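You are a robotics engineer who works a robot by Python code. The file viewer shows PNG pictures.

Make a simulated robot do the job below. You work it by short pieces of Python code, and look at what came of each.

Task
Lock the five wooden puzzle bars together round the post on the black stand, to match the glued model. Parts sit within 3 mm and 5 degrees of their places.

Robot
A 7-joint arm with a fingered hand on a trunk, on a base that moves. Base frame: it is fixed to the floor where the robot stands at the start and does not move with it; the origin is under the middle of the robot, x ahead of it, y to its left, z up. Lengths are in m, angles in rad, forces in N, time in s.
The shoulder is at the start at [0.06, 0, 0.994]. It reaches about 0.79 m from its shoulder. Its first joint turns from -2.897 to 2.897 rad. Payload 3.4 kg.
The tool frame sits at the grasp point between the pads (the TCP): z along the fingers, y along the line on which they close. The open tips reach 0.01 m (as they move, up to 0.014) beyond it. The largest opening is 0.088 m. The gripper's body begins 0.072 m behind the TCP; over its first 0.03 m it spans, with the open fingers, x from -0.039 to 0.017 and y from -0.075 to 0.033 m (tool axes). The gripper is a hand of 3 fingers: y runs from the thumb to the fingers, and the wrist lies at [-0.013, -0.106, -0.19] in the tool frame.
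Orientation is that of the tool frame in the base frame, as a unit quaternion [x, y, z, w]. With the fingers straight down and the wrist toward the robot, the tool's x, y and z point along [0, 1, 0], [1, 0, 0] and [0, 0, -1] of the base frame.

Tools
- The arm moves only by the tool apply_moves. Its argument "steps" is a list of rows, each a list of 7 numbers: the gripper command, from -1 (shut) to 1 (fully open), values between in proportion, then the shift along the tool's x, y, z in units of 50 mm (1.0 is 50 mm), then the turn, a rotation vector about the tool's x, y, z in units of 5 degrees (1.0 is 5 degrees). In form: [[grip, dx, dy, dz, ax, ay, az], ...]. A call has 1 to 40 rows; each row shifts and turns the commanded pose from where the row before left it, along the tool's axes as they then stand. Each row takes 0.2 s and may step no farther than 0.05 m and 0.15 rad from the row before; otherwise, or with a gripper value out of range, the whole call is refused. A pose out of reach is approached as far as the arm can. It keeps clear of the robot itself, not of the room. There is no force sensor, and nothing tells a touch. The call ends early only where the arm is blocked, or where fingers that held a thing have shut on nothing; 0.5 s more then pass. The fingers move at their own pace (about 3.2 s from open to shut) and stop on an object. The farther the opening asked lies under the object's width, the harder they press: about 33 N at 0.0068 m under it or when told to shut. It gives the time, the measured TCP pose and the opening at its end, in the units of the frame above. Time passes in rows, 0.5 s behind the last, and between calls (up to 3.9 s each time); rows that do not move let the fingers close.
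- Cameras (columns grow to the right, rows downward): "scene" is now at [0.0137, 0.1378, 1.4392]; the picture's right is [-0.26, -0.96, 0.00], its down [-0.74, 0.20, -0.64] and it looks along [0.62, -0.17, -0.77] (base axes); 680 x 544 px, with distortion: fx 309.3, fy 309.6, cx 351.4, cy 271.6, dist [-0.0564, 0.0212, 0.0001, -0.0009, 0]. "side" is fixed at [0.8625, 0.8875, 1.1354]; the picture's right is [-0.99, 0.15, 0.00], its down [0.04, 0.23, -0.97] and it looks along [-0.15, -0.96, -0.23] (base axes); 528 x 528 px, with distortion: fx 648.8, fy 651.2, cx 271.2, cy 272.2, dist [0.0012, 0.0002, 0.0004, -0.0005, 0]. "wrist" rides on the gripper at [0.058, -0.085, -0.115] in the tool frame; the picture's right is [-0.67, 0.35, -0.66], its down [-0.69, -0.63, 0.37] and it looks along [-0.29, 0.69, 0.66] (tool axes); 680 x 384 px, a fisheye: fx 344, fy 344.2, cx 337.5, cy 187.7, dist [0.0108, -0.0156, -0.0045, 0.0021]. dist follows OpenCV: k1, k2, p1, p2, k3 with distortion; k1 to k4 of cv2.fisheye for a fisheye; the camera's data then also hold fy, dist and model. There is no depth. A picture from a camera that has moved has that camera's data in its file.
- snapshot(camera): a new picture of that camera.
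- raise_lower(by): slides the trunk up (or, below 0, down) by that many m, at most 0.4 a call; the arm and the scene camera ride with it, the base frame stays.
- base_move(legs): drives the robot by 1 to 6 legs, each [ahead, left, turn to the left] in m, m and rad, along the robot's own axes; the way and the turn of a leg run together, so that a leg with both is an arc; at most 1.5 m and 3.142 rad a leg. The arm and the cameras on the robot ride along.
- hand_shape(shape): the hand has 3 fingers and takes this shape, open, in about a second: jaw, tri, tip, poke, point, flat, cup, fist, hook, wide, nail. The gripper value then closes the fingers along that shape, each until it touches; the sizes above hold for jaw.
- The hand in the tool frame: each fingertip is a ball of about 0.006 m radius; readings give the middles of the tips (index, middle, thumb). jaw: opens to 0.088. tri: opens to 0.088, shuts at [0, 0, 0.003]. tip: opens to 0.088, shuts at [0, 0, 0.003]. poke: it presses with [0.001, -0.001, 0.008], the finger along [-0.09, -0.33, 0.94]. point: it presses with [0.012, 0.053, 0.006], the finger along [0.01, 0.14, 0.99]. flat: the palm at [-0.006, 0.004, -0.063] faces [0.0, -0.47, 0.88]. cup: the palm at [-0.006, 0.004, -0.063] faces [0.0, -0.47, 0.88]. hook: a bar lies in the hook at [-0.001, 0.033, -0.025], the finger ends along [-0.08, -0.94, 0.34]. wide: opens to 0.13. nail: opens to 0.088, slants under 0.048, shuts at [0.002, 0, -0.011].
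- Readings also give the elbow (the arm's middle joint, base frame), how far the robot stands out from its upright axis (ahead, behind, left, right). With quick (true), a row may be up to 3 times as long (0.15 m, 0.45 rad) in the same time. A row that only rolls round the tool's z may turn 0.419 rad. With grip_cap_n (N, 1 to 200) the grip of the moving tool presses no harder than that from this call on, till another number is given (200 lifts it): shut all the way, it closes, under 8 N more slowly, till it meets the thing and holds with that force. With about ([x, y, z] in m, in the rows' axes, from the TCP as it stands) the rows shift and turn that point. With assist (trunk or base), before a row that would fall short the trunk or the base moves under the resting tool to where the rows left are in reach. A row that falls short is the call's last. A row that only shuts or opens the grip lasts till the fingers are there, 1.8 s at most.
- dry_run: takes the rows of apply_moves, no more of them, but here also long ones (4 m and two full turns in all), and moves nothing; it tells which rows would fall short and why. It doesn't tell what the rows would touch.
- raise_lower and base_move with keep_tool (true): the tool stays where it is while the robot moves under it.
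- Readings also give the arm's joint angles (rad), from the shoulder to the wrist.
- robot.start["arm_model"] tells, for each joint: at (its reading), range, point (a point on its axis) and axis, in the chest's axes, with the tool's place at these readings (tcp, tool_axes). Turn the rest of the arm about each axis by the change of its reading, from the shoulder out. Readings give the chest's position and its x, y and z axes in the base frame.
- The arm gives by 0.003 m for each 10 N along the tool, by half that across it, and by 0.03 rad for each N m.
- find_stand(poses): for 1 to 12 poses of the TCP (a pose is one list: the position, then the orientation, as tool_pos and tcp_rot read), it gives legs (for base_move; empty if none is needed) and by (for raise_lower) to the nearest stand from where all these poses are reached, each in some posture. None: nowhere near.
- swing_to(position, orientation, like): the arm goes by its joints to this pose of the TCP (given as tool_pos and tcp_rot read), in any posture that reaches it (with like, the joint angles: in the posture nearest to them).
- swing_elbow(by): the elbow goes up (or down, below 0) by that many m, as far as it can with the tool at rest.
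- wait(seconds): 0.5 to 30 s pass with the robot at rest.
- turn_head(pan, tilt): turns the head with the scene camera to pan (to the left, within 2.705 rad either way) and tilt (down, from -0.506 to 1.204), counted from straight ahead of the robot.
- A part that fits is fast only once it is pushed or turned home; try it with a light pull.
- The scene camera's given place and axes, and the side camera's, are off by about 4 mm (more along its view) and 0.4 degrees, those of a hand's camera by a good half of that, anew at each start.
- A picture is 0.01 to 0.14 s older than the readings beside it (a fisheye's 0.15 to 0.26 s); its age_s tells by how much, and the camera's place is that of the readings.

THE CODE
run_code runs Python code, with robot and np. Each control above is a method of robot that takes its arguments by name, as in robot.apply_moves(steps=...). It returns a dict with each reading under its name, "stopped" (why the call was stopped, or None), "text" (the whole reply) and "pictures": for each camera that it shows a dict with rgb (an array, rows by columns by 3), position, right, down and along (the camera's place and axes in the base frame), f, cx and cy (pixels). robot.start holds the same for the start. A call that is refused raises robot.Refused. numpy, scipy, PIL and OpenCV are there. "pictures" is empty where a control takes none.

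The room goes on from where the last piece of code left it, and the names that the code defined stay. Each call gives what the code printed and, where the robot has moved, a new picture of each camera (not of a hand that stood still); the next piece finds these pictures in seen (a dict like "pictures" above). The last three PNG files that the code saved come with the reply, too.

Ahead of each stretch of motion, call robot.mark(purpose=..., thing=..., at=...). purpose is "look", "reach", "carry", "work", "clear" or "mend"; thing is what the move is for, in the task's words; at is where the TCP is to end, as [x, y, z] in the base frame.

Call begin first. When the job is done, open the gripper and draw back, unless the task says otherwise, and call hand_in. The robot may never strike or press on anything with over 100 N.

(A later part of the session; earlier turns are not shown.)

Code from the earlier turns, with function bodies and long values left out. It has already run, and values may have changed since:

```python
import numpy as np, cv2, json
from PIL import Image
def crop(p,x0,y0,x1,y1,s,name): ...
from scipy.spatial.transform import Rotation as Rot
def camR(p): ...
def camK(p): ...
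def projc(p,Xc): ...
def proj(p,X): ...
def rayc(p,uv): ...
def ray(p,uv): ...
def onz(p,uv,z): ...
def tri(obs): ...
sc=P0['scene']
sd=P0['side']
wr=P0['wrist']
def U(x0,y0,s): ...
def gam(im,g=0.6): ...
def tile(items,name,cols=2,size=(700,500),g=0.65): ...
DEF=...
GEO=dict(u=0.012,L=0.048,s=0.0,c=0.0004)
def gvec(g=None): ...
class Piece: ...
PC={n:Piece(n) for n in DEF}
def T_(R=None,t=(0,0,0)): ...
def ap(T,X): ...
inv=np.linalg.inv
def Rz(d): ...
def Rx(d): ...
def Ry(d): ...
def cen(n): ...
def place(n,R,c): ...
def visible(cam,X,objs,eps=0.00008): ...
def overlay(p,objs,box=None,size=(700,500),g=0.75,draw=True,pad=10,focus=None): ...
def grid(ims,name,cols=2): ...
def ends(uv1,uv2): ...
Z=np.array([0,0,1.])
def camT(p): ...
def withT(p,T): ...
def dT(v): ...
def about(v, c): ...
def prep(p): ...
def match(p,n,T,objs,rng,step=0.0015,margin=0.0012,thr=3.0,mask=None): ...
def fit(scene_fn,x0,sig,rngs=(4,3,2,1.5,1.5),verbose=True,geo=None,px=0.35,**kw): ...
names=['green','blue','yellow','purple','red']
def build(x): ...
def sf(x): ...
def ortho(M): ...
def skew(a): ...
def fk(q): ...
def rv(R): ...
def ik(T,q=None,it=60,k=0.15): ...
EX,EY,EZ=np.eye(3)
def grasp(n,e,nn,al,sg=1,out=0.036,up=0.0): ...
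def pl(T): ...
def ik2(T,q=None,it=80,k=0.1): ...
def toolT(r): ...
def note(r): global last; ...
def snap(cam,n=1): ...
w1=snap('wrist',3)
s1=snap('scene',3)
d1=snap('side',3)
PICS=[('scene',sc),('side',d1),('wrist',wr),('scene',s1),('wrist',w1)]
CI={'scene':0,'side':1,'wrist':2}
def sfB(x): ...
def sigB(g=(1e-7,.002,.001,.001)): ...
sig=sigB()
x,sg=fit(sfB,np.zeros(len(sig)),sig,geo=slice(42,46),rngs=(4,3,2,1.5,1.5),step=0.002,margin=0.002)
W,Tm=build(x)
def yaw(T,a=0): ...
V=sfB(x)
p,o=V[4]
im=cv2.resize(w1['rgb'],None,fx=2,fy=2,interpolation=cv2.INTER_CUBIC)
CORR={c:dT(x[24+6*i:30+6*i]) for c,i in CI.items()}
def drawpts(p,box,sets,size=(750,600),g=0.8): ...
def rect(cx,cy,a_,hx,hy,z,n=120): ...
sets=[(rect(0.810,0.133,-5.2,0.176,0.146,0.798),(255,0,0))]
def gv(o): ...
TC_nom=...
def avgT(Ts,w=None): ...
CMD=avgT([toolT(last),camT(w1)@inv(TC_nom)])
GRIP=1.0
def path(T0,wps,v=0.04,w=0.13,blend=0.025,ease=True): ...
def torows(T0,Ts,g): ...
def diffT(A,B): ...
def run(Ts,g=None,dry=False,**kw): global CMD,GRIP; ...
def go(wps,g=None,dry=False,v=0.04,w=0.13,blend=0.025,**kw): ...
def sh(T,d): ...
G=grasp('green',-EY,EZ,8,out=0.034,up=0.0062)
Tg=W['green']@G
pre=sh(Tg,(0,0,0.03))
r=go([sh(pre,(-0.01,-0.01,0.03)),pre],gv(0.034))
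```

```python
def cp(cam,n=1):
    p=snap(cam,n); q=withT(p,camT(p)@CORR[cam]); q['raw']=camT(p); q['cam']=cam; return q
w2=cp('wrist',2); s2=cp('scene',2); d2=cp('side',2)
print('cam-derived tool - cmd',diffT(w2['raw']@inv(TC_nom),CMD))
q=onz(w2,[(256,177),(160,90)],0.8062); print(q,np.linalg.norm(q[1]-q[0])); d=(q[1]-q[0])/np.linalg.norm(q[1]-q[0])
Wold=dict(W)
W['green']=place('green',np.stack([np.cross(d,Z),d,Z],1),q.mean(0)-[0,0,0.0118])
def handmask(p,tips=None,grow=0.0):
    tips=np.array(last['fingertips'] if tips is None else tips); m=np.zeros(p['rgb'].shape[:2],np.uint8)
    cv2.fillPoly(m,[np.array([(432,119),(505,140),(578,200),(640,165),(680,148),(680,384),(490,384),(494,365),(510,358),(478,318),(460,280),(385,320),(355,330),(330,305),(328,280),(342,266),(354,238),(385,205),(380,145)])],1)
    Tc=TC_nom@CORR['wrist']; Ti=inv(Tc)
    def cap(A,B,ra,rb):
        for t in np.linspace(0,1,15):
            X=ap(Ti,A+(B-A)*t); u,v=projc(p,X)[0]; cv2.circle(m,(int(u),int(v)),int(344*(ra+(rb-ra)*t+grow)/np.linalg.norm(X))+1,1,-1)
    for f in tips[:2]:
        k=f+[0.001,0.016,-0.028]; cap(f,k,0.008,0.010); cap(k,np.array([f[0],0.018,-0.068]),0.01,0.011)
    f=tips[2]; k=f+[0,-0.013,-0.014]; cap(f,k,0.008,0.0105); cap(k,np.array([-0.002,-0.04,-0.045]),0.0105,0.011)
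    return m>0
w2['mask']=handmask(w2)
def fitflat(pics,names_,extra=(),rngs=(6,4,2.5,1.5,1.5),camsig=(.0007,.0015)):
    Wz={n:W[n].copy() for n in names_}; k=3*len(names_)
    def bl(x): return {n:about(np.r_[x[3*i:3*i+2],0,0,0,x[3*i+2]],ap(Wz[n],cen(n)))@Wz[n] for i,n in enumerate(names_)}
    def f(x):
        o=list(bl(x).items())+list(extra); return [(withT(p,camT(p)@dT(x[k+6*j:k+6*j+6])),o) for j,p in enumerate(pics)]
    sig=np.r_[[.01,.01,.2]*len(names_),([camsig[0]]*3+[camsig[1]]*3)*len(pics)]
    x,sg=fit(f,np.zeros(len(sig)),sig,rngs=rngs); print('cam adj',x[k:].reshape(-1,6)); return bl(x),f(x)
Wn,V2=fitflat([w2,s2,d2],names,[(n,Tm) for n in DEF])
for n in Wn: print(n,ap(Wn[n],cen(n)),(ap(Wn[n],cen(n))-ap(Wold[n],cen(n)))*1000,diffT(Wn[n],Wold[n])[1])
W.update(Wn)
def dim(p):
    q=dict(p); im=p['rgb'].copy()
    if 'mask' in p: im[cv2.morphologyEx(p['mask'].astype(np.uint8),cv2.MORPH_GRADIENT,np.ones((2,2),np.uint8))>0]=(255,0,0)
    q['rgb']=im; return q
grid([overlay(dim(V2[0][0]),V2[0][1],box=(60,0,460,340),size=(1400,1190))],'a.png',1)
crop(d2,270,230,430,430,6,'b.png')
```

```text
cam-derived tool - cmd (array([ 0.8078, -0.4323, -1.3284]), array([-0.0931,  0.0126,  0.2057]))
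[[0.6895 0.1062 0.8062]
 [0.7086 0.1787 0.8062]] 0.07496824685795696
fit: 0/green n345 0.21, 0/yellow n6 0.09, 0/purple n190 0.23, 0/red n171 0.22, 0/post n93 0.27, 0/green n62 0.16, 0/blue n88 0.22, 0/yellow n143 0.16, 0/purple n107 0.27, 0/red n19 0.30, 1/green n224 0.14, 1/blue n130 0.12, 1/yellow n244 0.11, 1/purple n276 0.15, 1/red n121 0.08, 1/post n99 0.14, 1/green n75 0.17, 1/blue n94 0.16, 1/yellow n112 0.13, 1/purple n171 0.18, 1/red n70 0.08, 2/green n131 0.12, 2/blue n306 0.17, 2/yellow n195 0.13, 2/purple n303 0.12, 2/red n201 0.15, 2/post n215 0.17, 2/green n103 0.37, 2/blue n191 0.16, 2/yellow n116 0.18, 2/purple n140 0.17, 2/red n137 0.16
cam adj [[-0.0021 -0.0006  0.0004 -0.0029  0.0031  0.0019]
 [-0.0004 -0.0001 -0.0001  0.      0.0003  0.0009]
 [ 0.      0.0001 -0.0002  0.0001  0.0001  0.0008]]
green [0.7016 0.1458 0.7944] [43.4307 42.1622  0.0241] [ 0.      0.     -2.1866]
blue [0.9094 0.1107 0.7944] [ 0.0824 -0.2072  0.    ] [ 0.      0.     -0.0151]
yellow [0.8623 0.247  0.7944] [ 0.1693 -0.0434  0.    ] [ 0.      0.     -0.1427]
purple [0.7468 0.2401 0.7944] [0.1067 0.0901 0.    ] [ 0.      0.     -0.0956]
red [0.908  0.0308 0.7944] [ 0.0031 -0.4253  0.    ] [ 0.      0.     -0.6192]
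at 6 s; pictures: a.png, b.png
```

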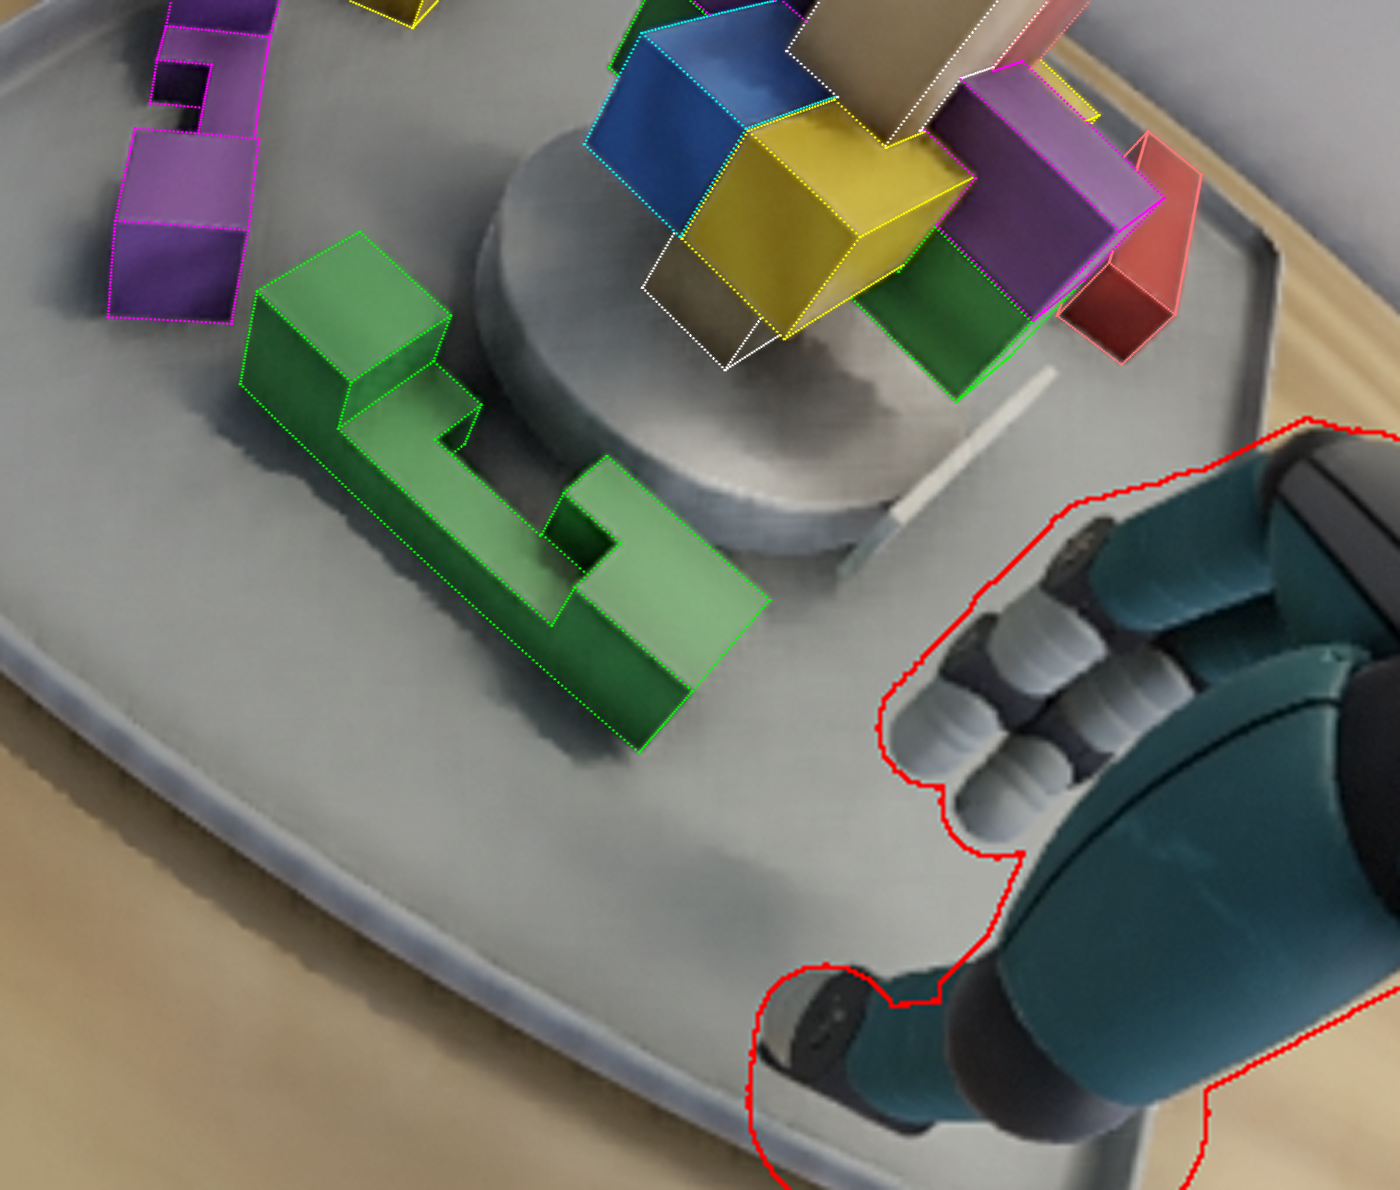

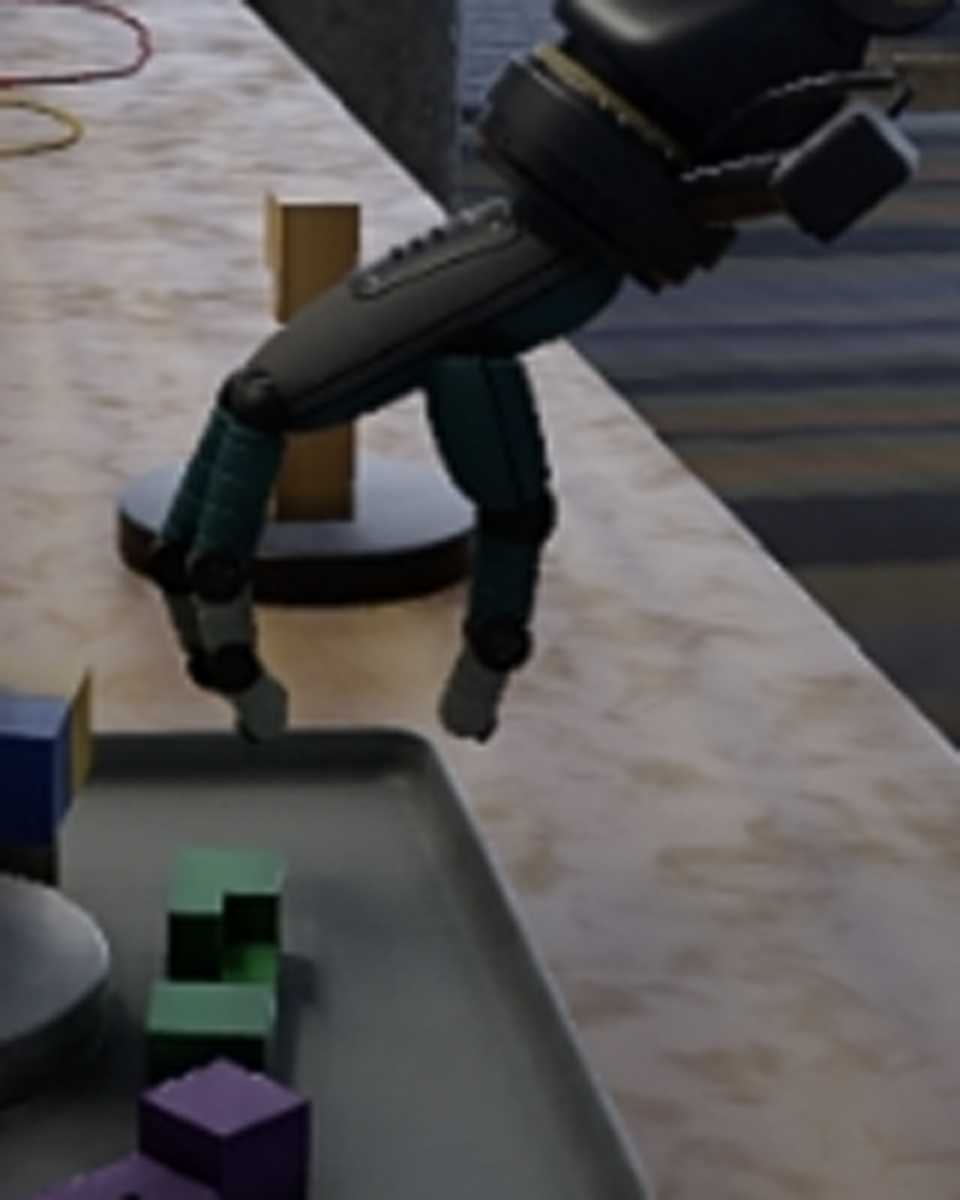

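```python
pw,ps_,pd=V2[0][0],V2[1][0],V2[2][0]
a=U(270,230,6); b=U(60,0,3.5)
Tt=camT(pw)@inv(TC_nom@CORR['wrist']); print('tool by vision - cmd',diffT(Tt,CMD))
for n,ua,ub in [('iMCP',(252,400),(1310,480)),('iPIP',(218,570),(1095,575)),('iDIP',(230,668),(985,665)),('itip',(260,705),(940,725)),('mPIP',(178,562),(1190,665)),('mDIP',(210,668),(1060,745)),('tMCP',(517,515),(1020,1040)),('tIP',(497,640),(850,1045)),('ttip',(472,710),(815,1025))]:
    X,e=tri([(pd,a(*ua)),(pw,b(*ub))]); print(n,ap(inv(Tt),X)*1000,e)
def circ(c,r,z,n=200): t=np.linspace(0,2*np.pi,n); return np.c_[c[0]+r*np.cos(t),c[1]+r*np.sin(t),np.full(n,z)]
print(Tm[:3,3],yaw(Tm))
for u1,u2 in [((897,520),(169.5,23)),((1052,372),(211,19))]: print(tri([(pw,b(*u1)),(V[4][0],u2)]))
for u1,u2 in [((897,520),(174,10)),((1052,372),(217.5,7.5))]: print(tri([(pw,b(*u1)),(V[4][0],u2)]))
TA=W['post'].copy()
sets=[(circ(Tm[:3,3],0.055,Tm[2,3]-0.048),(255,0,0)),(circ(TA[:3,3],0.055,TA[2,3]-0.048),(255,0,0)),(circ(TA[:3,3],0.055,TA[2,3]-0.048-0.015),(0,255,0))]
grid([drawpts(pw,(170,20,380,190),sets),drawpts(pd,(190,290,360,430),sets),drawpts(V[4][0],(120,0,230,60),sets),drawpts(V[4][0],(205,180,345,300),sets)],'a.png')
```

```text
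tool by vision - cmd (array([ 0.8459,  0.8858, -2.3595]), array([-0.1869,  0.0279, -0.0409]))
iMCP [ 10.3867  26.3495 -66.1097] [array([0.6, 1.4]), array([ 4.6, -2.7])]
iPIP [  9.9304  33.9154 -28.6858] [array([0.2, 0.4]), array([ 1.1, -0.7])]
iDIP [ 7.4241 30.9793 -6.0065] [array([0.2, 0.2]), array([ 0.6, -0.4])]
itip [ 5.4515 24.2672  2.5043] [array([0., 0.]), array([ 0., -0.])]
mPIP [-12.6884  42.8696 -25.3241] [array([0.6, 1.1]), array([ 2.9, -1.9])]
mDIP [-11.7726  35.5431  -1.691 ] [array([0.3, 0.4]), array([ 1.1, -0.8])]
tMCP [  3.016  -34.1515 -41.1205] [array([0.7, 0.6]), array([ 3.1, -2.5])]
tIP [  2.9012 -30.1924 -12.5839] [array([0.7, 0.4]), array([ 2.1, -1.8])]
ttip [  0.3951 -24.0055   3.5595] [array([-0.1, -0. ]), array([-0.2,  0.2])]
[0.7768 0.1228 0.8465] -19.863901915344076
(array([0.7291, 0.0789, 0.799 ]), [array([-5.6,  9.5]), array([ 4., -4.])])
(array([0.7886, 0.0564, 0.8042]), [array([-4.6,  9.6]), array([ 3.7, -4.8])])
(array([0.7247, 0.0823, 0.8138]), [array([ 0.4, -0.6]), array([-0.3,  0.3])])
(array([0.7899, 0.0591, 0.814 ]), [array([ 0.4, -0.7]), array([-0.3,  0.4])])
at 6 s; pictures: a.png
```

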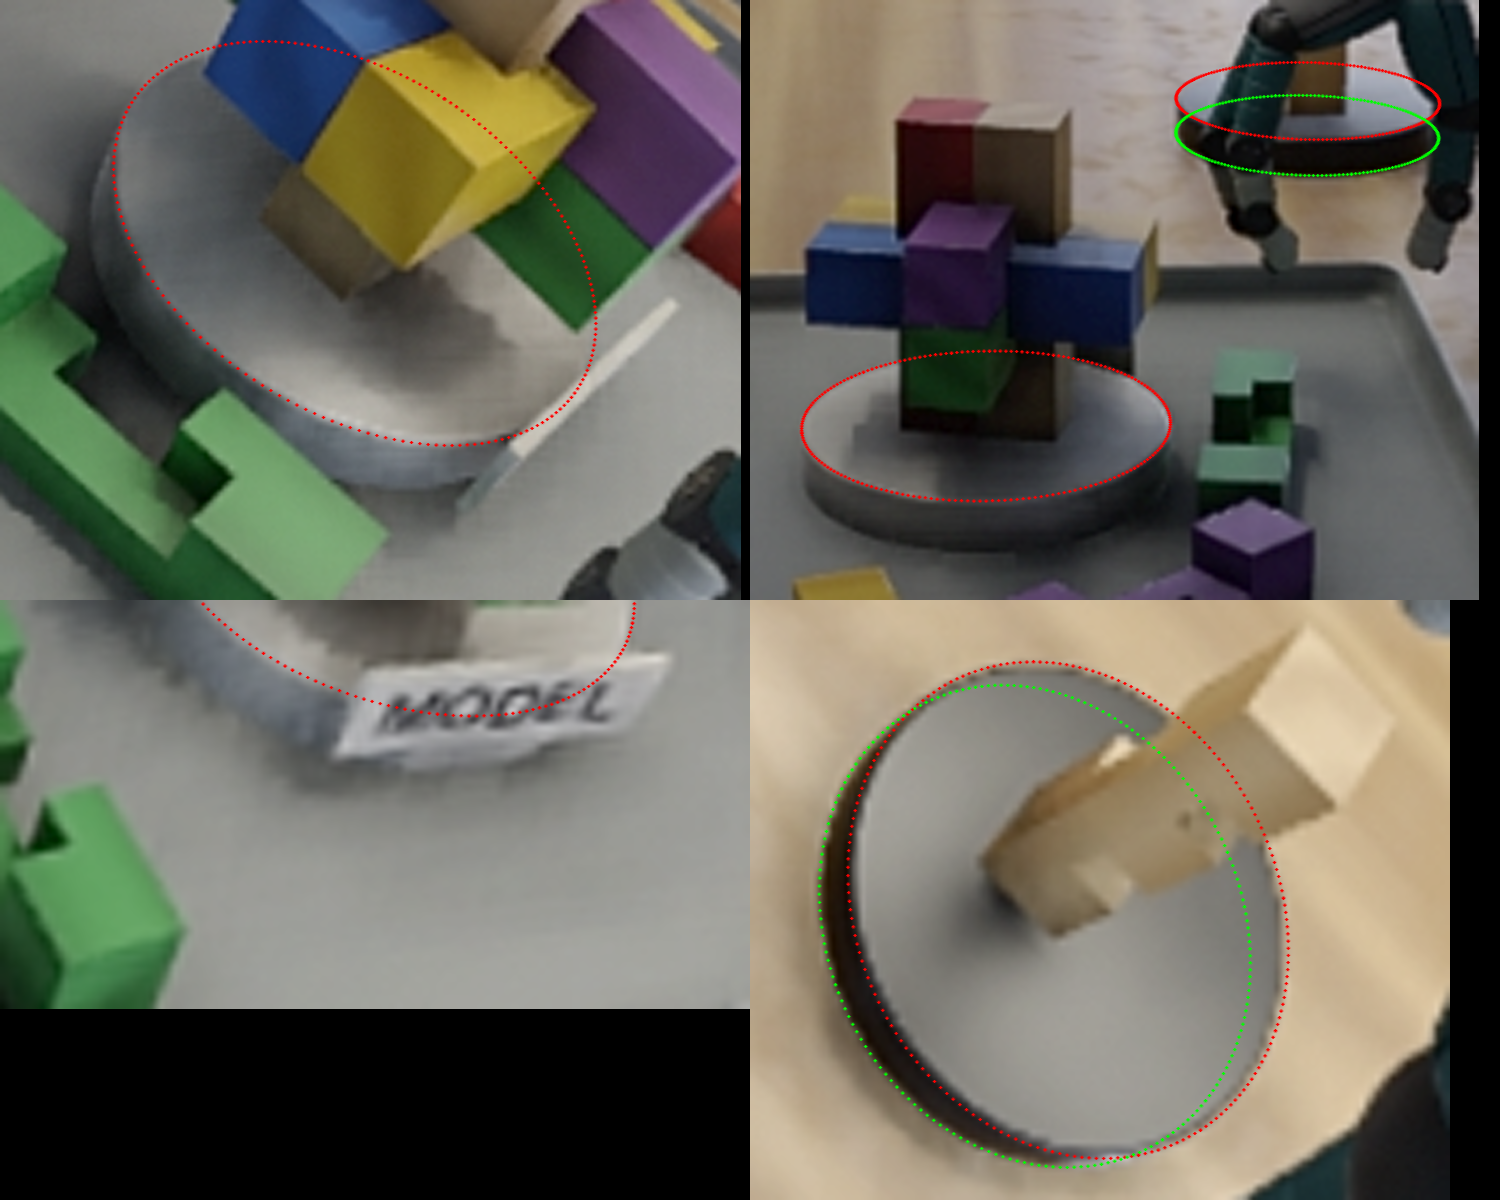

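```python
ZT=0.7785; ZF=0.7826
def hand(op):
    d=(op-0.0324)/2*1000; S_=[]
    def chain(nm,pts):
        for A,B in zip(pts[:-1],pts[1:]):
            for t in np.linspace(0,1,6): S_.append((nm,np.array(A,float)*(1-t)+np.array(B,float)*t))
    chain('index',[(5.8,23.6+d,2.6,7.5),(6,31+.8*d,-6,8),(6,35+.55*d,-28,8.5),(6,27,-66,10)])
    chain('middle',[(-9,23.1+d,4.2,7.5),(-10,34+.8*d,-3,8),(-12,42+.5*d,-25,8.5),(-13,30,-66,10)])
    chain('thumb',[(-.6,-24.2-d,2.5,7.5),(-.5,-30-.7*d,-12.5,8),(-1,-34-.3*d,-41,10),(-2,-27,-68,15)])
    for xx in (5,-10,-24): chain('palm',[(xx,22,-72,12),(xx,-45,-112,16)])
    chain('wrist',[(-13,-66,-137,40),(-13,-106,-190,48)]); S_.append(('cam',np.array([62,-95,-124,22.])))
    return [s[0] for s in S_],np.array([s[1] for s in S_])/1000
def sdbox(P,lo,hi):
    q=np.maximum(lo-P,P-hi); return np.linalg.norm(np.maximum(q,0),axis=-1)+np.minimum(q.max(-1),0)
def sdcyl(P,c,r,z0,z1):
    q=np.c_[np.hypot(P[:,0]-c[0],P[:,1]-c[1])-r,np.maximum(z0-P[:,2],P[:,2]-z1)]; return np.linalg.norm(np.maximum(q,0),axis=-1)+np.minimum(q.max(-1),0)
def sdpiece(P,n,T): B=PC[n].boxes(); return sdbox(ap(inv(T),P)[:,None],B[None,:,0],B[None,:,1]).min(1)
Ttray=T_(Rz(-5.2),(0.809,0.134,0))
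def dists(P,skip=()):
    D={}; Q=ap(inv(Ttray),P); ins=(abs(Q[:,0])<.177)&(abs(Q[:,1])<.148)
    D['floor']=P[:,2]-np.where(ins,ZF,ZT)
    e=abs(sdbox(Q[:,:2],-np.array([.176,.147]),np.array([.176,.147])))-0.002; D['rim']=np.hypot(np.maximum(e,0),np.maximum(P[:,2]-0.796,0))
    D['mstand']=sdcyl(P,Tm[:3,3],.055,ZF,Tm[2,3]-.048); D['stand']=sdcyl(P,TA[:3,3],.055,ZT,TA[2,3]-.048)
    D['sign']=sdbox(ap(inv(Tm),P),np.array([-.035,-.057,-.06]),np.array([.035,-.054,-.0325]))
    D['model']=np.min([sdpiece(P,n,Tm) for n in DEF],0); D['wall']=1.055+0.058*P[:,1]-P[:,0]
    for n in W:
        if n not in skip: D[n]=sdpiece(P,n,W[n])
    return D
def clear(Ts,op,skip=(),k=4,held=None):
    if isinstance(Ts,np.ndarray) and Ts.ndim==2: Ts=[Ts]
    nm,H=hand(op); best={}
    if held is not None:
        X=ap(held[1],PC[held[0]].samples(0.004,0)[0]@gvec()); H=np.vstack([H,np.c_[X,np.zeros(len(X))]]); nm=nm+['held']*len(X)
    for T in Ts:
        for o,d in dists(ap(T,H[:,:3]),skip).items():
            d=d-H[:,3]; i=d.argmin()
            if o not in best or d[i]<best[o][0]: best[o]=(d[i],nm[i])
    return ' '.join('%s-%s %.1f'%(v[1],o,v[0]*1000) for o,v in sorted(best.items(),key=lambda t:t[1][0])[:k])
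for al in (10,20,30,40):
    for out in (0.035,0.037):
        for up in (0.002,0.004):
            print(al,out,up,clear(W['green']@grasp('green',-EY,EZ,al,out=out,up=up),0.028,('green',)))
for al in (10,20,30,40): print('far end',al,clear(W['green']@grasp('green',EY,EZ,al,-1,up=.003),0.028,('green',)))
```

```text
10 0.035 0.002 middle-sign -2.4 index-mstand -2.1 index-model 2.8 middle-floor 3.8
10 0.035 0.004 middle-sign -2.1 index-mstand -0.8 index-model 2.6 middle-floor 5.8
10 0.037 0.002 middle-sign -4.2 index-mstand -1.4 middle-floor 3.8 index-model 4.8
10 0.037 0.004 middle-sign -3.9 index-mstand -0.2 index-model 4.5 middle-floor 5.8
20 0.035 0.002 middle-sign -6.9 index-mstand -1.1 middle-floor 2.6 index-model 8.6
20 0.035 0.004 middle-sign -5.1 middle-mstand 0.2 middle-floor 4.6 index-model 7.9
20 0.037 0.002 middle-sign -7.3 index-mstand -0.4 middle-floor 2.6 index-model 10.4
20 0.037 0.004 middle-sign -6.4 index-mstand 0.9 middle-floor 4.6 index-model 9.8
30 0.035 0.002 middle-sign -8.6 index-mstand -0.1 middle-floor 1.5 index-model 13.9
30 0.035 0.004 middle-sign -8.6 middle-mstand -0.0 middle-floor 3.5 index-model 12.9
30 0.037 0.002 middle-sign -7.5 index-mstand 0.6 middle-floor 1.5 index-model 15.6
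30 0.037 0.004 middle-sign -7.5 middle-mstand 1.4 middle-floor 3.5 index-model 14.7
40 0.035 0.002 middle-sign -7.1 middle-mstand -0.0 middle-floor 0.6 index-model 18.3
40 0.035 0.004 middle-sign -7.1 middle-mstand -0.0 middle-floor 2.6 index-model 17.1
40 0.037 0.002 middle-sign -6.9 middle-floor 0.6 middle-mstand 1.3 middle-model 19.8
40 0.037 0.004 middle-sign -6.9 middle-mstand 1.3 middle-floor 2.6 index-model 18.7
far end 10 middle-mstand -2.3 middle-model -1.6 index-floor 6.4 thumb-purple 21.2
far end 20 middle-mstand -0.9 middle-model 5.0 index-floor 5.2 thumb-purple 21.1
far end 30 middle-mstand 0.3 index-floor 4.0 middle-model 9.8 thumb-purple 19.1
far end 40 middle-mstand 1.4 index-floor 2.9 middle-model 14.4 thumb-purple 15.8
at 6 s; pictures: none, as the robot has not moved
```

```python
def hand(op):
    d=(op-0.0324)/2*1000; S_=[]
    def chain(nm,pts):
        for A,B in zip(pts[:-1],pts[1:]):
            for t in np.linspace(0,1,6): S_.append((nm,np.array(A,float)*(1-t)+np.array(B,float)*t))
    chain('index',[(5.8,22.8+d,2.6,6.6),(6,31+.8*d,-6,7),(6,34.5+.55*d,-28,7.5),(6,27,-66,9)])
    chain('middle',[(-9,22.8+d,4.2,6.6),(-10,33.3+.8*d,-3,7),(-12,41.5+.5*d,-25,7.5),(-13,30,-66,9)])
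    chain('thumb',[(-.6,-23.2-d,2.5,7),(-.5,-30-.7*d,-12.5,7.5),(-1,-34-.3*d,-41,9),(-2,-27,-68,14)])
    for xx in (5,-10,-24): chain('palm',[(xx,22,-72,12),(xx,-45,-112,16)])
    chain('wrist',[(-13,-66,-137,40),(-13,-106,-190,48)]); S_.append(('cam',np.array([62,-95,-124,22.])))
    return [s[0] for s in S_],np.array([s[1] for s in S_])/1000
for roll in (0,4,8):
  for al in (0,5,10):
    for out in (0.033,0.035):
        up=0.004; G=grasp('green',-EY,EZ,al,out=out,up=up); G=about(np.r_[0,0,0,0,-np.radians(roll),0],ap(G,[0,0,.003]))@G
        print(roll,al,out,clear(W['green']@G,0.027,('green',)))
```

```text
0 0 0.033 index-model -5.3 index-mstand -0.9 middle-sign 4.4 middle-floor 8.0
0 0 0.035 index-model -3.3 index-mstand -0.2 middle-sign 2.6 middle-floor 8.0
0 5 0.033 index-model -1.5 index-mstand -0.4 middle-sign 2.7 middle-floor 7.4
0 5 0.035 index-mstand 0.2 index-model 0.5 middle-sign 0.8 middle-floor 7.4
0 10 0.033 index-mstand 0.2 middle-sign 1.0 index-model 1.9 middle-floor 6.7
0 10 0.035 middle-sign -0.8 index-mstand 0.8 index-model 3.7 middle-floor 6.7
4 0 0.033 index-model -4.7 index-mstand 0.5 middle-sign 5.5 thumb-floor 7.9
4 0 0.035 index-model -2.7 index-mstand 1.0 middle-sign 3.7 thumb-floor 7.9
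4 5 0.033 index-model -1.3 index-mstand 1.0 middle-sign 4.0 thumb-floor 7.9
4 5 0.035 index-model 0.6 index-mstand 1.6 middle-sign 2.4 thumb-floor 7.9
4 10 0.033 index-model 1.3 index-mstand 1.5 middle-sign 2.2 thumb-floor 8.0
4 10 0.035 middle-sign 0.7 index-mstand 2.1 index-model 3.2 thumb-floor 8.0
8 0 0.033 index-model -4.1 index-mstand 1.7 thumb-floor 6.4 middle-sign 6.5
8 0 0.035 index-model -2.2 index-mstand 2.3 middle-sign 4.9 thumb-floor 6.4
8 5 0.033 index-model -1.6 index-mstand 2.2 middle-sign 5.2 thumb-floor 6.5
8 5 0.035 index-model 0.4 index-mstand 2.8 middle-sign 3.6 thumb-floor 6.5
8 10 0.033 index-model 1.2 index-mstand 2.7 middle-sign 4.0 thumb-floor 6.6
8 10 0.035 middle-sign 2.5 index-model 3.1 index-mstand 3.3 thumb-floor 6.6
at 6 s; pictures: none, as the robot has not moved
```

```python
def ggreen(al,roll,out,up):
    G=grasp('green',-EY,EZ,al,out=out,up=up); return about(np.r_[0,0,0,0,-np.radians(roll),0],ap(G,[0,0,.003]))@G
for roll in (8,12,16):
  for al in (12,16):
    for out in (0.034,0.036):
        G=ggreen(al,roll,out,0.003)
        print(roll,al,out,clear(W['green']@G,0.030,('green',)),((ap(G,[(.0058,.018,.0026),(-.009,.018,.004),(0,-.0185,.0025)])-cen('green'))*1000).round(1).tolist())
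```

```text
8 12 0.034 index-mstand 1.6 middle-sign 1.8 index-model 3.2 thumb-floor 5.4 [[17.6, -26.9, 7.4], [18.2, -41.1, 3.0], [-18.4, -32.6, 1.2]]
8 12 0.036 middle-sign 0.5 index-mstand 2.3 index-model 5.2 thumb-floor 5.4 [[17.6, -28.9, 7.4], [18.2, -43.1, 3.0], [-18.4, -34.6, 1.2]]
8 16 0.034 middle-sign 0.4 index-mstand 2.0 index-model 5.5 thumb-floor 5.5 [[17.5, -27.1, 7.9], [18.3, -40.9, 2.5], [-18.4, -32.7, 1.3]]
8 16 0.036 middle-sign -0.7 index-mstand 2.7 thumb-floor 5.5 index-model 7.3 [[17.5, -29.1, 7.9], [18.3, -42.9, 2.5], [-18.4, -34.7, 1.3]]
12 12 0.034 index-mstand 2.7 middle-sign 3.2 index-model 3.3 thumb-floor 3.9 [[17.3, -26.9, 8.6], [18.2, -41.1, 4.3], [-18.2, -32.6, -0.1]]
12 12 0.036 middle-sign 1.9 index-mstand 3.3 thumb-floor 3.9 index-model 5.1 [[17.3, -28.9, 8.6], [18.2, -43.1, 4.3], [-18.2, -34.6, -0.1]]
12 16 0.034 middle-sign 2.3 index-mstand 3.1 thumb-floor 3.9 index-model 5.1 [[17.2, -27.1, 9.1], [18.3, -40.9, 3.8], [-18.2, -32.7, 0.0]]
12 16 0.036 middle-sign 1.0 index-mstand 3.7 thumb-floor 3.9 index-model 7.0 [[17.2, -29.1, 9.1], [18.3, -42.9, 3.8], [-18.2, -34.7, 0.0]]
16 12 0.034 thumb-floor 2.4 index-model 3.6 index-mstand 3.9 middle-sign 5.0 [[16.9, -26.9, 9.8], [18.1, -41.1, 5.5], [-17.9, -32.6, -1.3]]
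16 12 0.036 thumb-floor 2.4 middle-sign 3.8 index-mstand 4.5 index-model 5.4 [[16.9, -28.9, 9.8], [18.1, -43.1, 5.5], [-17.9, -34.6, -1.3]]
16 16 0.034 thumb-floor 2.5 middle-sign 4.0 index-mstand 4.3 index-model 5.4 [[16.8, -27.1, 10.3], [18.3, -40.9, 5.1], [-17.9, -32.7, -1.2]]
16 16 0.036 thumb-floor 2.5 middle-sign 2.9 index-mstand 4.9 index-model 7.2 [[16.8, -29.1, 10.3], [18.3, -42.9, 5.1], [-17.9, -34.7, -1.2]]
at 6 s; pictures: none, as the robot has not moved
```

```python
TCc=TC_nom@CORR['wrist']
CMD=Tt.copy()
G=ggreen(13,10,0.0345,0.003); Tg=W['green']@G
ax=W['green'][:3,1]; upv=EZ*np.cos(.3)-ax*np.sin(.3)
pre=sh(Tg,0.018*upv)
Ts=path(CMD,[sh(pre,(-0.012,-0.008,0.004)),pre],v=0.02,blend=0.01)
print(clear(path(CMD,[sh(pre,(-0.012,-0.008,0.004)),pre],v=0.003),0.0324)); print(clear(path(pre,[Tg],v=0.002),0.030,k=5))
robot.mark(purpose='reach',thing='green puzzle bar',at=Tg[:3,3].tolist())
r=run(Ts,gv(0.0305))
def look(n=2):
    global pw,ps_,pd
    pw=cp('wrist',n); pw['mask']=handmask(pw); ps_=cp('scene',n); pd=cp('side',n); HIST.append(dict(w=pw,s=ps_,d=pd,cmd=CMD.copy(),r=last))
HIST=[]
def loc(p,objs,rngs=(6,4,2.5,1.5,1.5),sig=(.003,.01)):
    f=lambda x:[(withT(p,camT(p)@dT(x)),objs)]
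    x,sg=fit(f,np.zeros(6),[sig[0]]*3+[sig[1]]*3,rngs=rngs); print('cam adj',(x[:3]*1000).round(2),np.degrees(x[3:]).round(2)); return f(x)[0][0]
def allobjs(skip=()): return [(n,W[n]) for n in W if n not in skip]+[(n,Tm) for n in DEF]
look(); p=loc(pw,allobjs()); Tt=camT(p)@inv(TCc); print('vision-cmd',diffT(Tt,CMD),'raw',diffT(pw['raw']@inv(TC_nom),CMD)); print(last['fingertips'])
def showhand(p,T,op,box,size=(1400,1100),objs=None):
    o=overlay(p,objs or allobjs(),box=box,size=size); s=min(size[0]/(box[2]-box[0]),size[1]/(box[3]-box[1])); nm,H=hand(op)
    for i in (0,5,11,18,23,29,36,41):
        X=ap(T,H[i,:3]); u,v=proj(p,X)[0]; cv2.circle(o,(int((u-box[0]+.5)*s),int((v-box[1]+.5)*s)),int(s*p['f']*H[i,3]/np.linalg.norm(X-p['position'])),(255,0,0),1,cv2.LINE_AA)
    return o
grid([showhand(p,Tt,last['finger_gap'],(180,60,460,330),(780,750)),showhand(pd,Tt,last['finger_gap'],(255,290,365,410),(700,750))[:,:700].repeat(1,1)[:,:700]][0:1]+[showhand(pd,Tt,last['finger_gap'],(255,290,365,410),(780,750))],'a.png')
```

```text
thumb-green 5.3 index-model 5.9 middle-sign 6.0 middle-mstand 16.9
middle-sign 1.9 index-mstand 2.4 index-green 2.6 index-model 4.3 thumb-floor 4.7
t 7.7 pos [0.69, 0.1051, 0.8189] gap 0.0298 q [-0.503, 0.178, -0.314, 2.182, -1.881, 0.124, 2.368] stopped None
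  rows 4 read-cmd [-1.1 -3.1  1.1] [0.23 0.21 0.24]
fit: 0/green n309 0.21, 0/yellow n215 0.18, 0/purple n204 0.30, 0/red n1 0.89, 0/post n153 0.26, 0/green n56 0.24, 0/blue n99 0.37, 0/yellow n108 0.21, 0/purple n179 0.31, 0/red n79 0.13
cam adj [0.23 0.46 0.52] [-0.16 -0.02  0.04]
vision-cmd (array([-1.6083, -2.1549,  0.0633]), array([0.1211, 0.3109, 0.0033])) raw (array([-1.3516, -1.4989,  0.7725]), array([0.0857, 0.178 , 0.0987]))
[[0.0049, 0.0216, 0.0038], [-0.009, 0.0207, 0.0037], [0.0003, -0.0227, 0.003]]
at 8 s; pictures: scene, wrist, side, a.png
```

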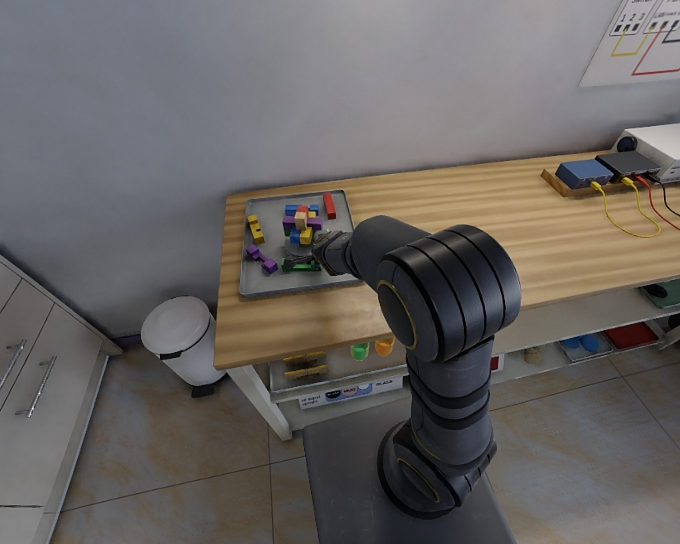

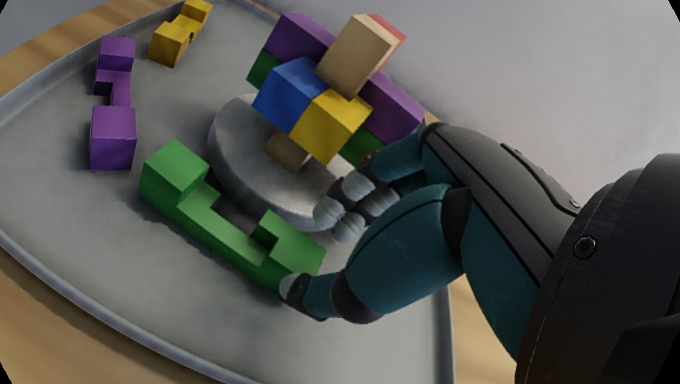

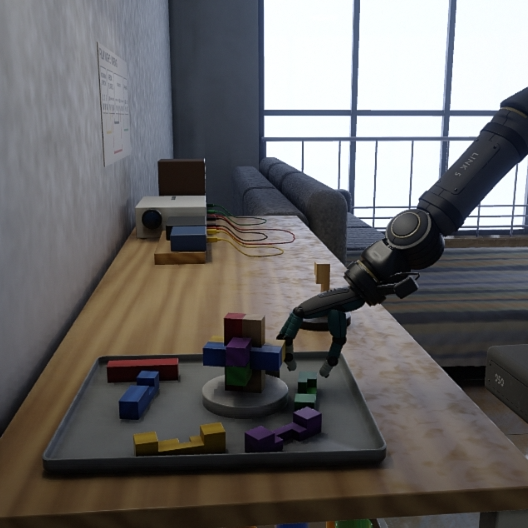

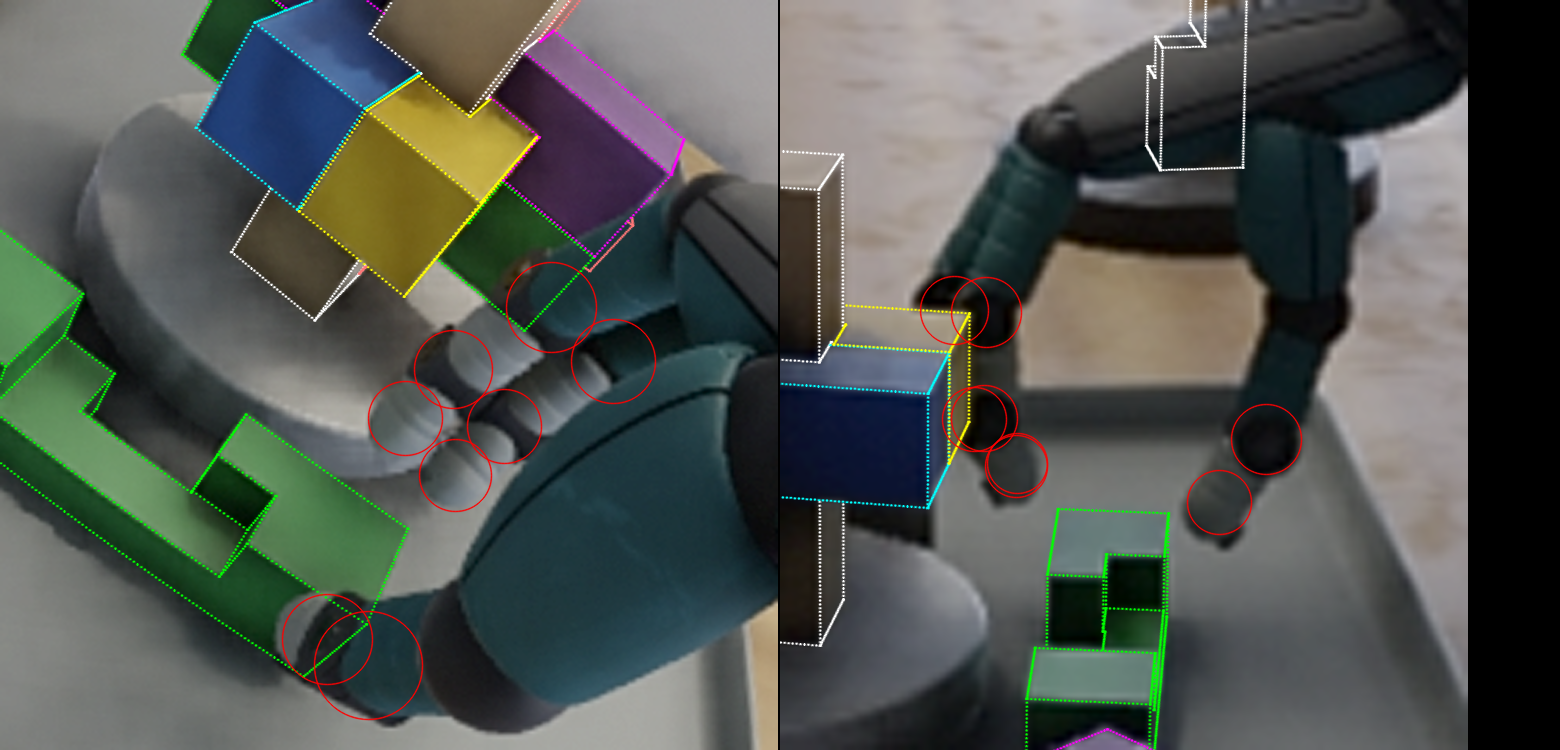

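```python
CMD=Tt.copy()
Tg2=sh(Tg,(-0.0003,0,0.0005))
r=go([sh(Tg2,0.011*upv),Tg2],v=0.005,blend=0.004)
look(); p=loc(pw,allobjs(),rngs=(4,2.5,1.5,1.5)); Tt=camT(p)@inv(TCc); print('vision-cmd',diffT(Tt,CMD),'raw',diffT(pw['raw']@inv(TC_nom),CMD)); print(clear(Tt,last['finger_gap'],k=5))
print((ap(inv(W['green'])@Tt,last['fingertips'])-cen('green'))*1000)
grid([showhand(p,Tt,last['finger_gap'],(180,60,460,330),(780,750)),showhand(pd,Tt,last['finger_gap'],(255,290,365,410),(780,750))],'a.png')
```

```text
t 9.3 pos [0.6948, 0.1135, 0.8021] gap 0.0298 q [-0.4, 0.232, -0.185, 2.176, -2.138, 0.18, 2.637] stopped None
  rows 5 read-cmd [2.7 0.2 1. ] [ 0.01 -0.41  0.07]
fit: 0/green n259 0.20, 0/yellow n171 0.24, 0/purple n224 0.29, 0/post n97 0.27, 0/green n41 0.22, 0/blue n100 0.35, 0/yellow n110 0.34, 0/purple n155 0.24, 0/red n56 0.22
cam adj [-1.26 -0.4   0.68] [-0.04  0.05  0.09]
vision-cmd (array([1.8097, 1.4951, 1.0682]), array([-0.0798, -0.4079,  0.0045])) raw (array([1.1534, 0.6128, 1.8899]), array([-0.1063, -0.3884,  0.1065]))
thumb-green 1.8 index-model 2.0 index-mstand 2.2 middle-sign 3.3 thumb-floor 6.1
[[ 22.2787 -26.2489   9.1342]
 [ 21.9423 -39.8136   5.9854]
 [-21.2449 -30.9103   0.8727]]
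at 9 s; pictures: scene, wrist, side, a.png
```

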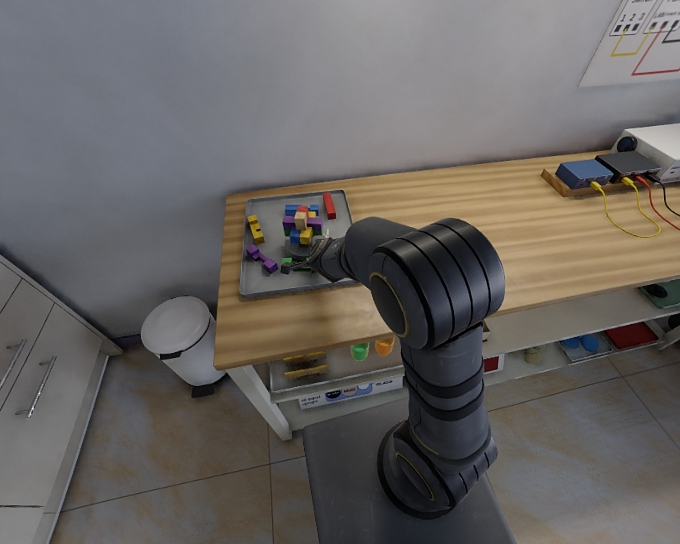

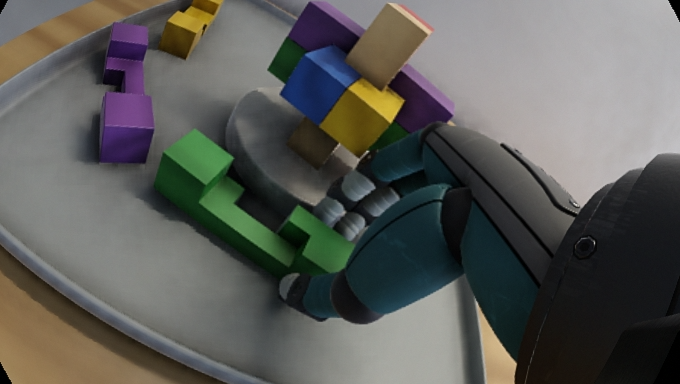

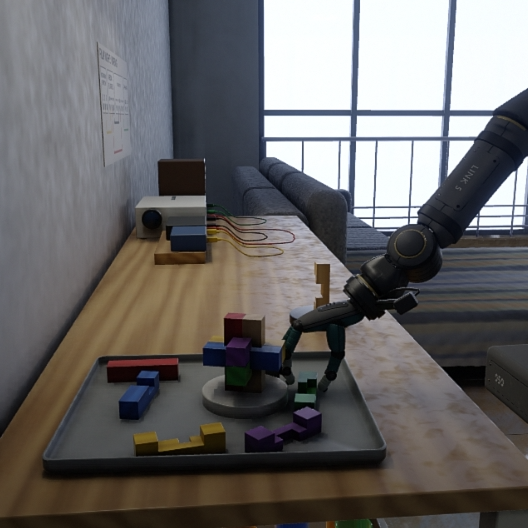

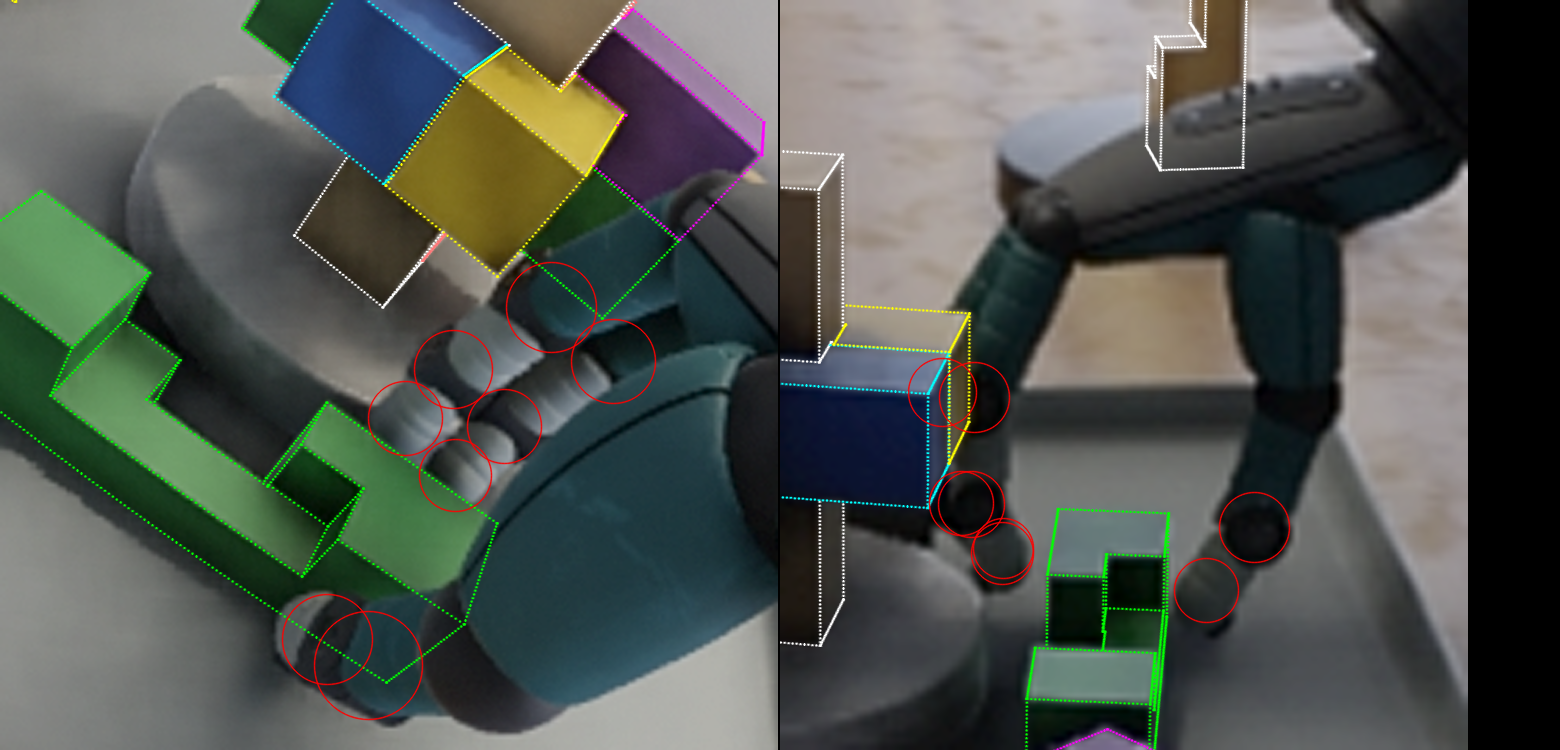

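```python
CMD=sh(CMD,(0.0011,0.0013,0.0003))
Tg3=W['green']@ggreen(13,7.5,0.034,0.0028)
r=run([Tg3,Tg3],[gv(0.027),-1],grip_cap_n=20); print(last['fingertips'])
robot.mark(purpose='carry',thing='green puzzle bar',at=(TA@G)[:3,3].tolist())
r=go([sh(CMD,(-0.012,0,0.008)),sh(CMD,(-0.035,-0.02,0.045))],v=0.02,blend=0.008); print(last['fingertips'])
look()
def inhand(n,Hguess,rngs=(8,5,3,2,1.5,1.5),geo=False):
    c=ap(Hguess,cen(n)); p=withT(pw,TCc)
    f=lambda x:[(p,[(n,about(x[:6],c)@Hguess)])]
    sig=[.005]*3+[.15]*3+([1e-7,.001,.001,.001] if geo else [])
    x,sg=fit(f,np.zeros(len(sig)),sig,rngs=rngs,geo=slice(6,10) if geo else None); H=f(x)[0][1][0][1]
    print('in-hand change (tool axes) mm',(x[:3]*1000).round(2),'deg',np.degrees(x[3:6]).round(2),'sd',(sg[:3]*1000).round(2),np.degrees(sg[3:6]).round(2))
    print('tips on piece',((ap(inv(H),last['fingertips'])-cen(n))*1000).round(1).tolist())
    grid([overlay(dim(p),[(n,H)],size=(1100,800),pad=25)],'a.png',1); return H
H=inhand('green',inv(ggreen(13,7.5,0.034,0.0028)))
```

```text
t 10.8 pos [0.6941, 0.1118, 0.8015] gap 0.0183 q [-0.503, 0.243, -0.307, 2.152, -1.89, 0.108, 2.407] stopped None
  rows 2 read-cmd [ 1.4 -2.   1.1] [-0.02 -0.43  0.14]
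[[0.0057, 0.0152, 0.003], [-0.0086, 0.0167, 0.0035], [-0.0003, -0.0152, 0.0024]]
t 12.4 pos [0.6576, 0.0924, 0.8468] gap 0.0183 q [-0.511, -0.01, -0.337, 2.271, -1.025, 0.155, 1.461] stopped None
  rows 5 read-cmd [-0.1 -1.4  1.4] [ 0.22 -0.09 -0.23]
[[0.0057, 0.0152, 0.003], [-0.0086, 0.0167, 0.0035], [-0.0003, -0.0152, 0.0024]]
fit: 0/green n253 0.13
in-hand change (tool axes) mm [-0.47 -0.93 -0.39] deg [-2.22 -0.16 -2.1 ] sd [0.02 0.05 0.09] [0.1  0.12 0.07]
tips on piece [[15.4, -26.9, 5.4], [16.9, -40.7, 1.7], [-15.0, -32.0, 2.0]]
at 12 s; pictures: scene, wrist, side, a.png
```

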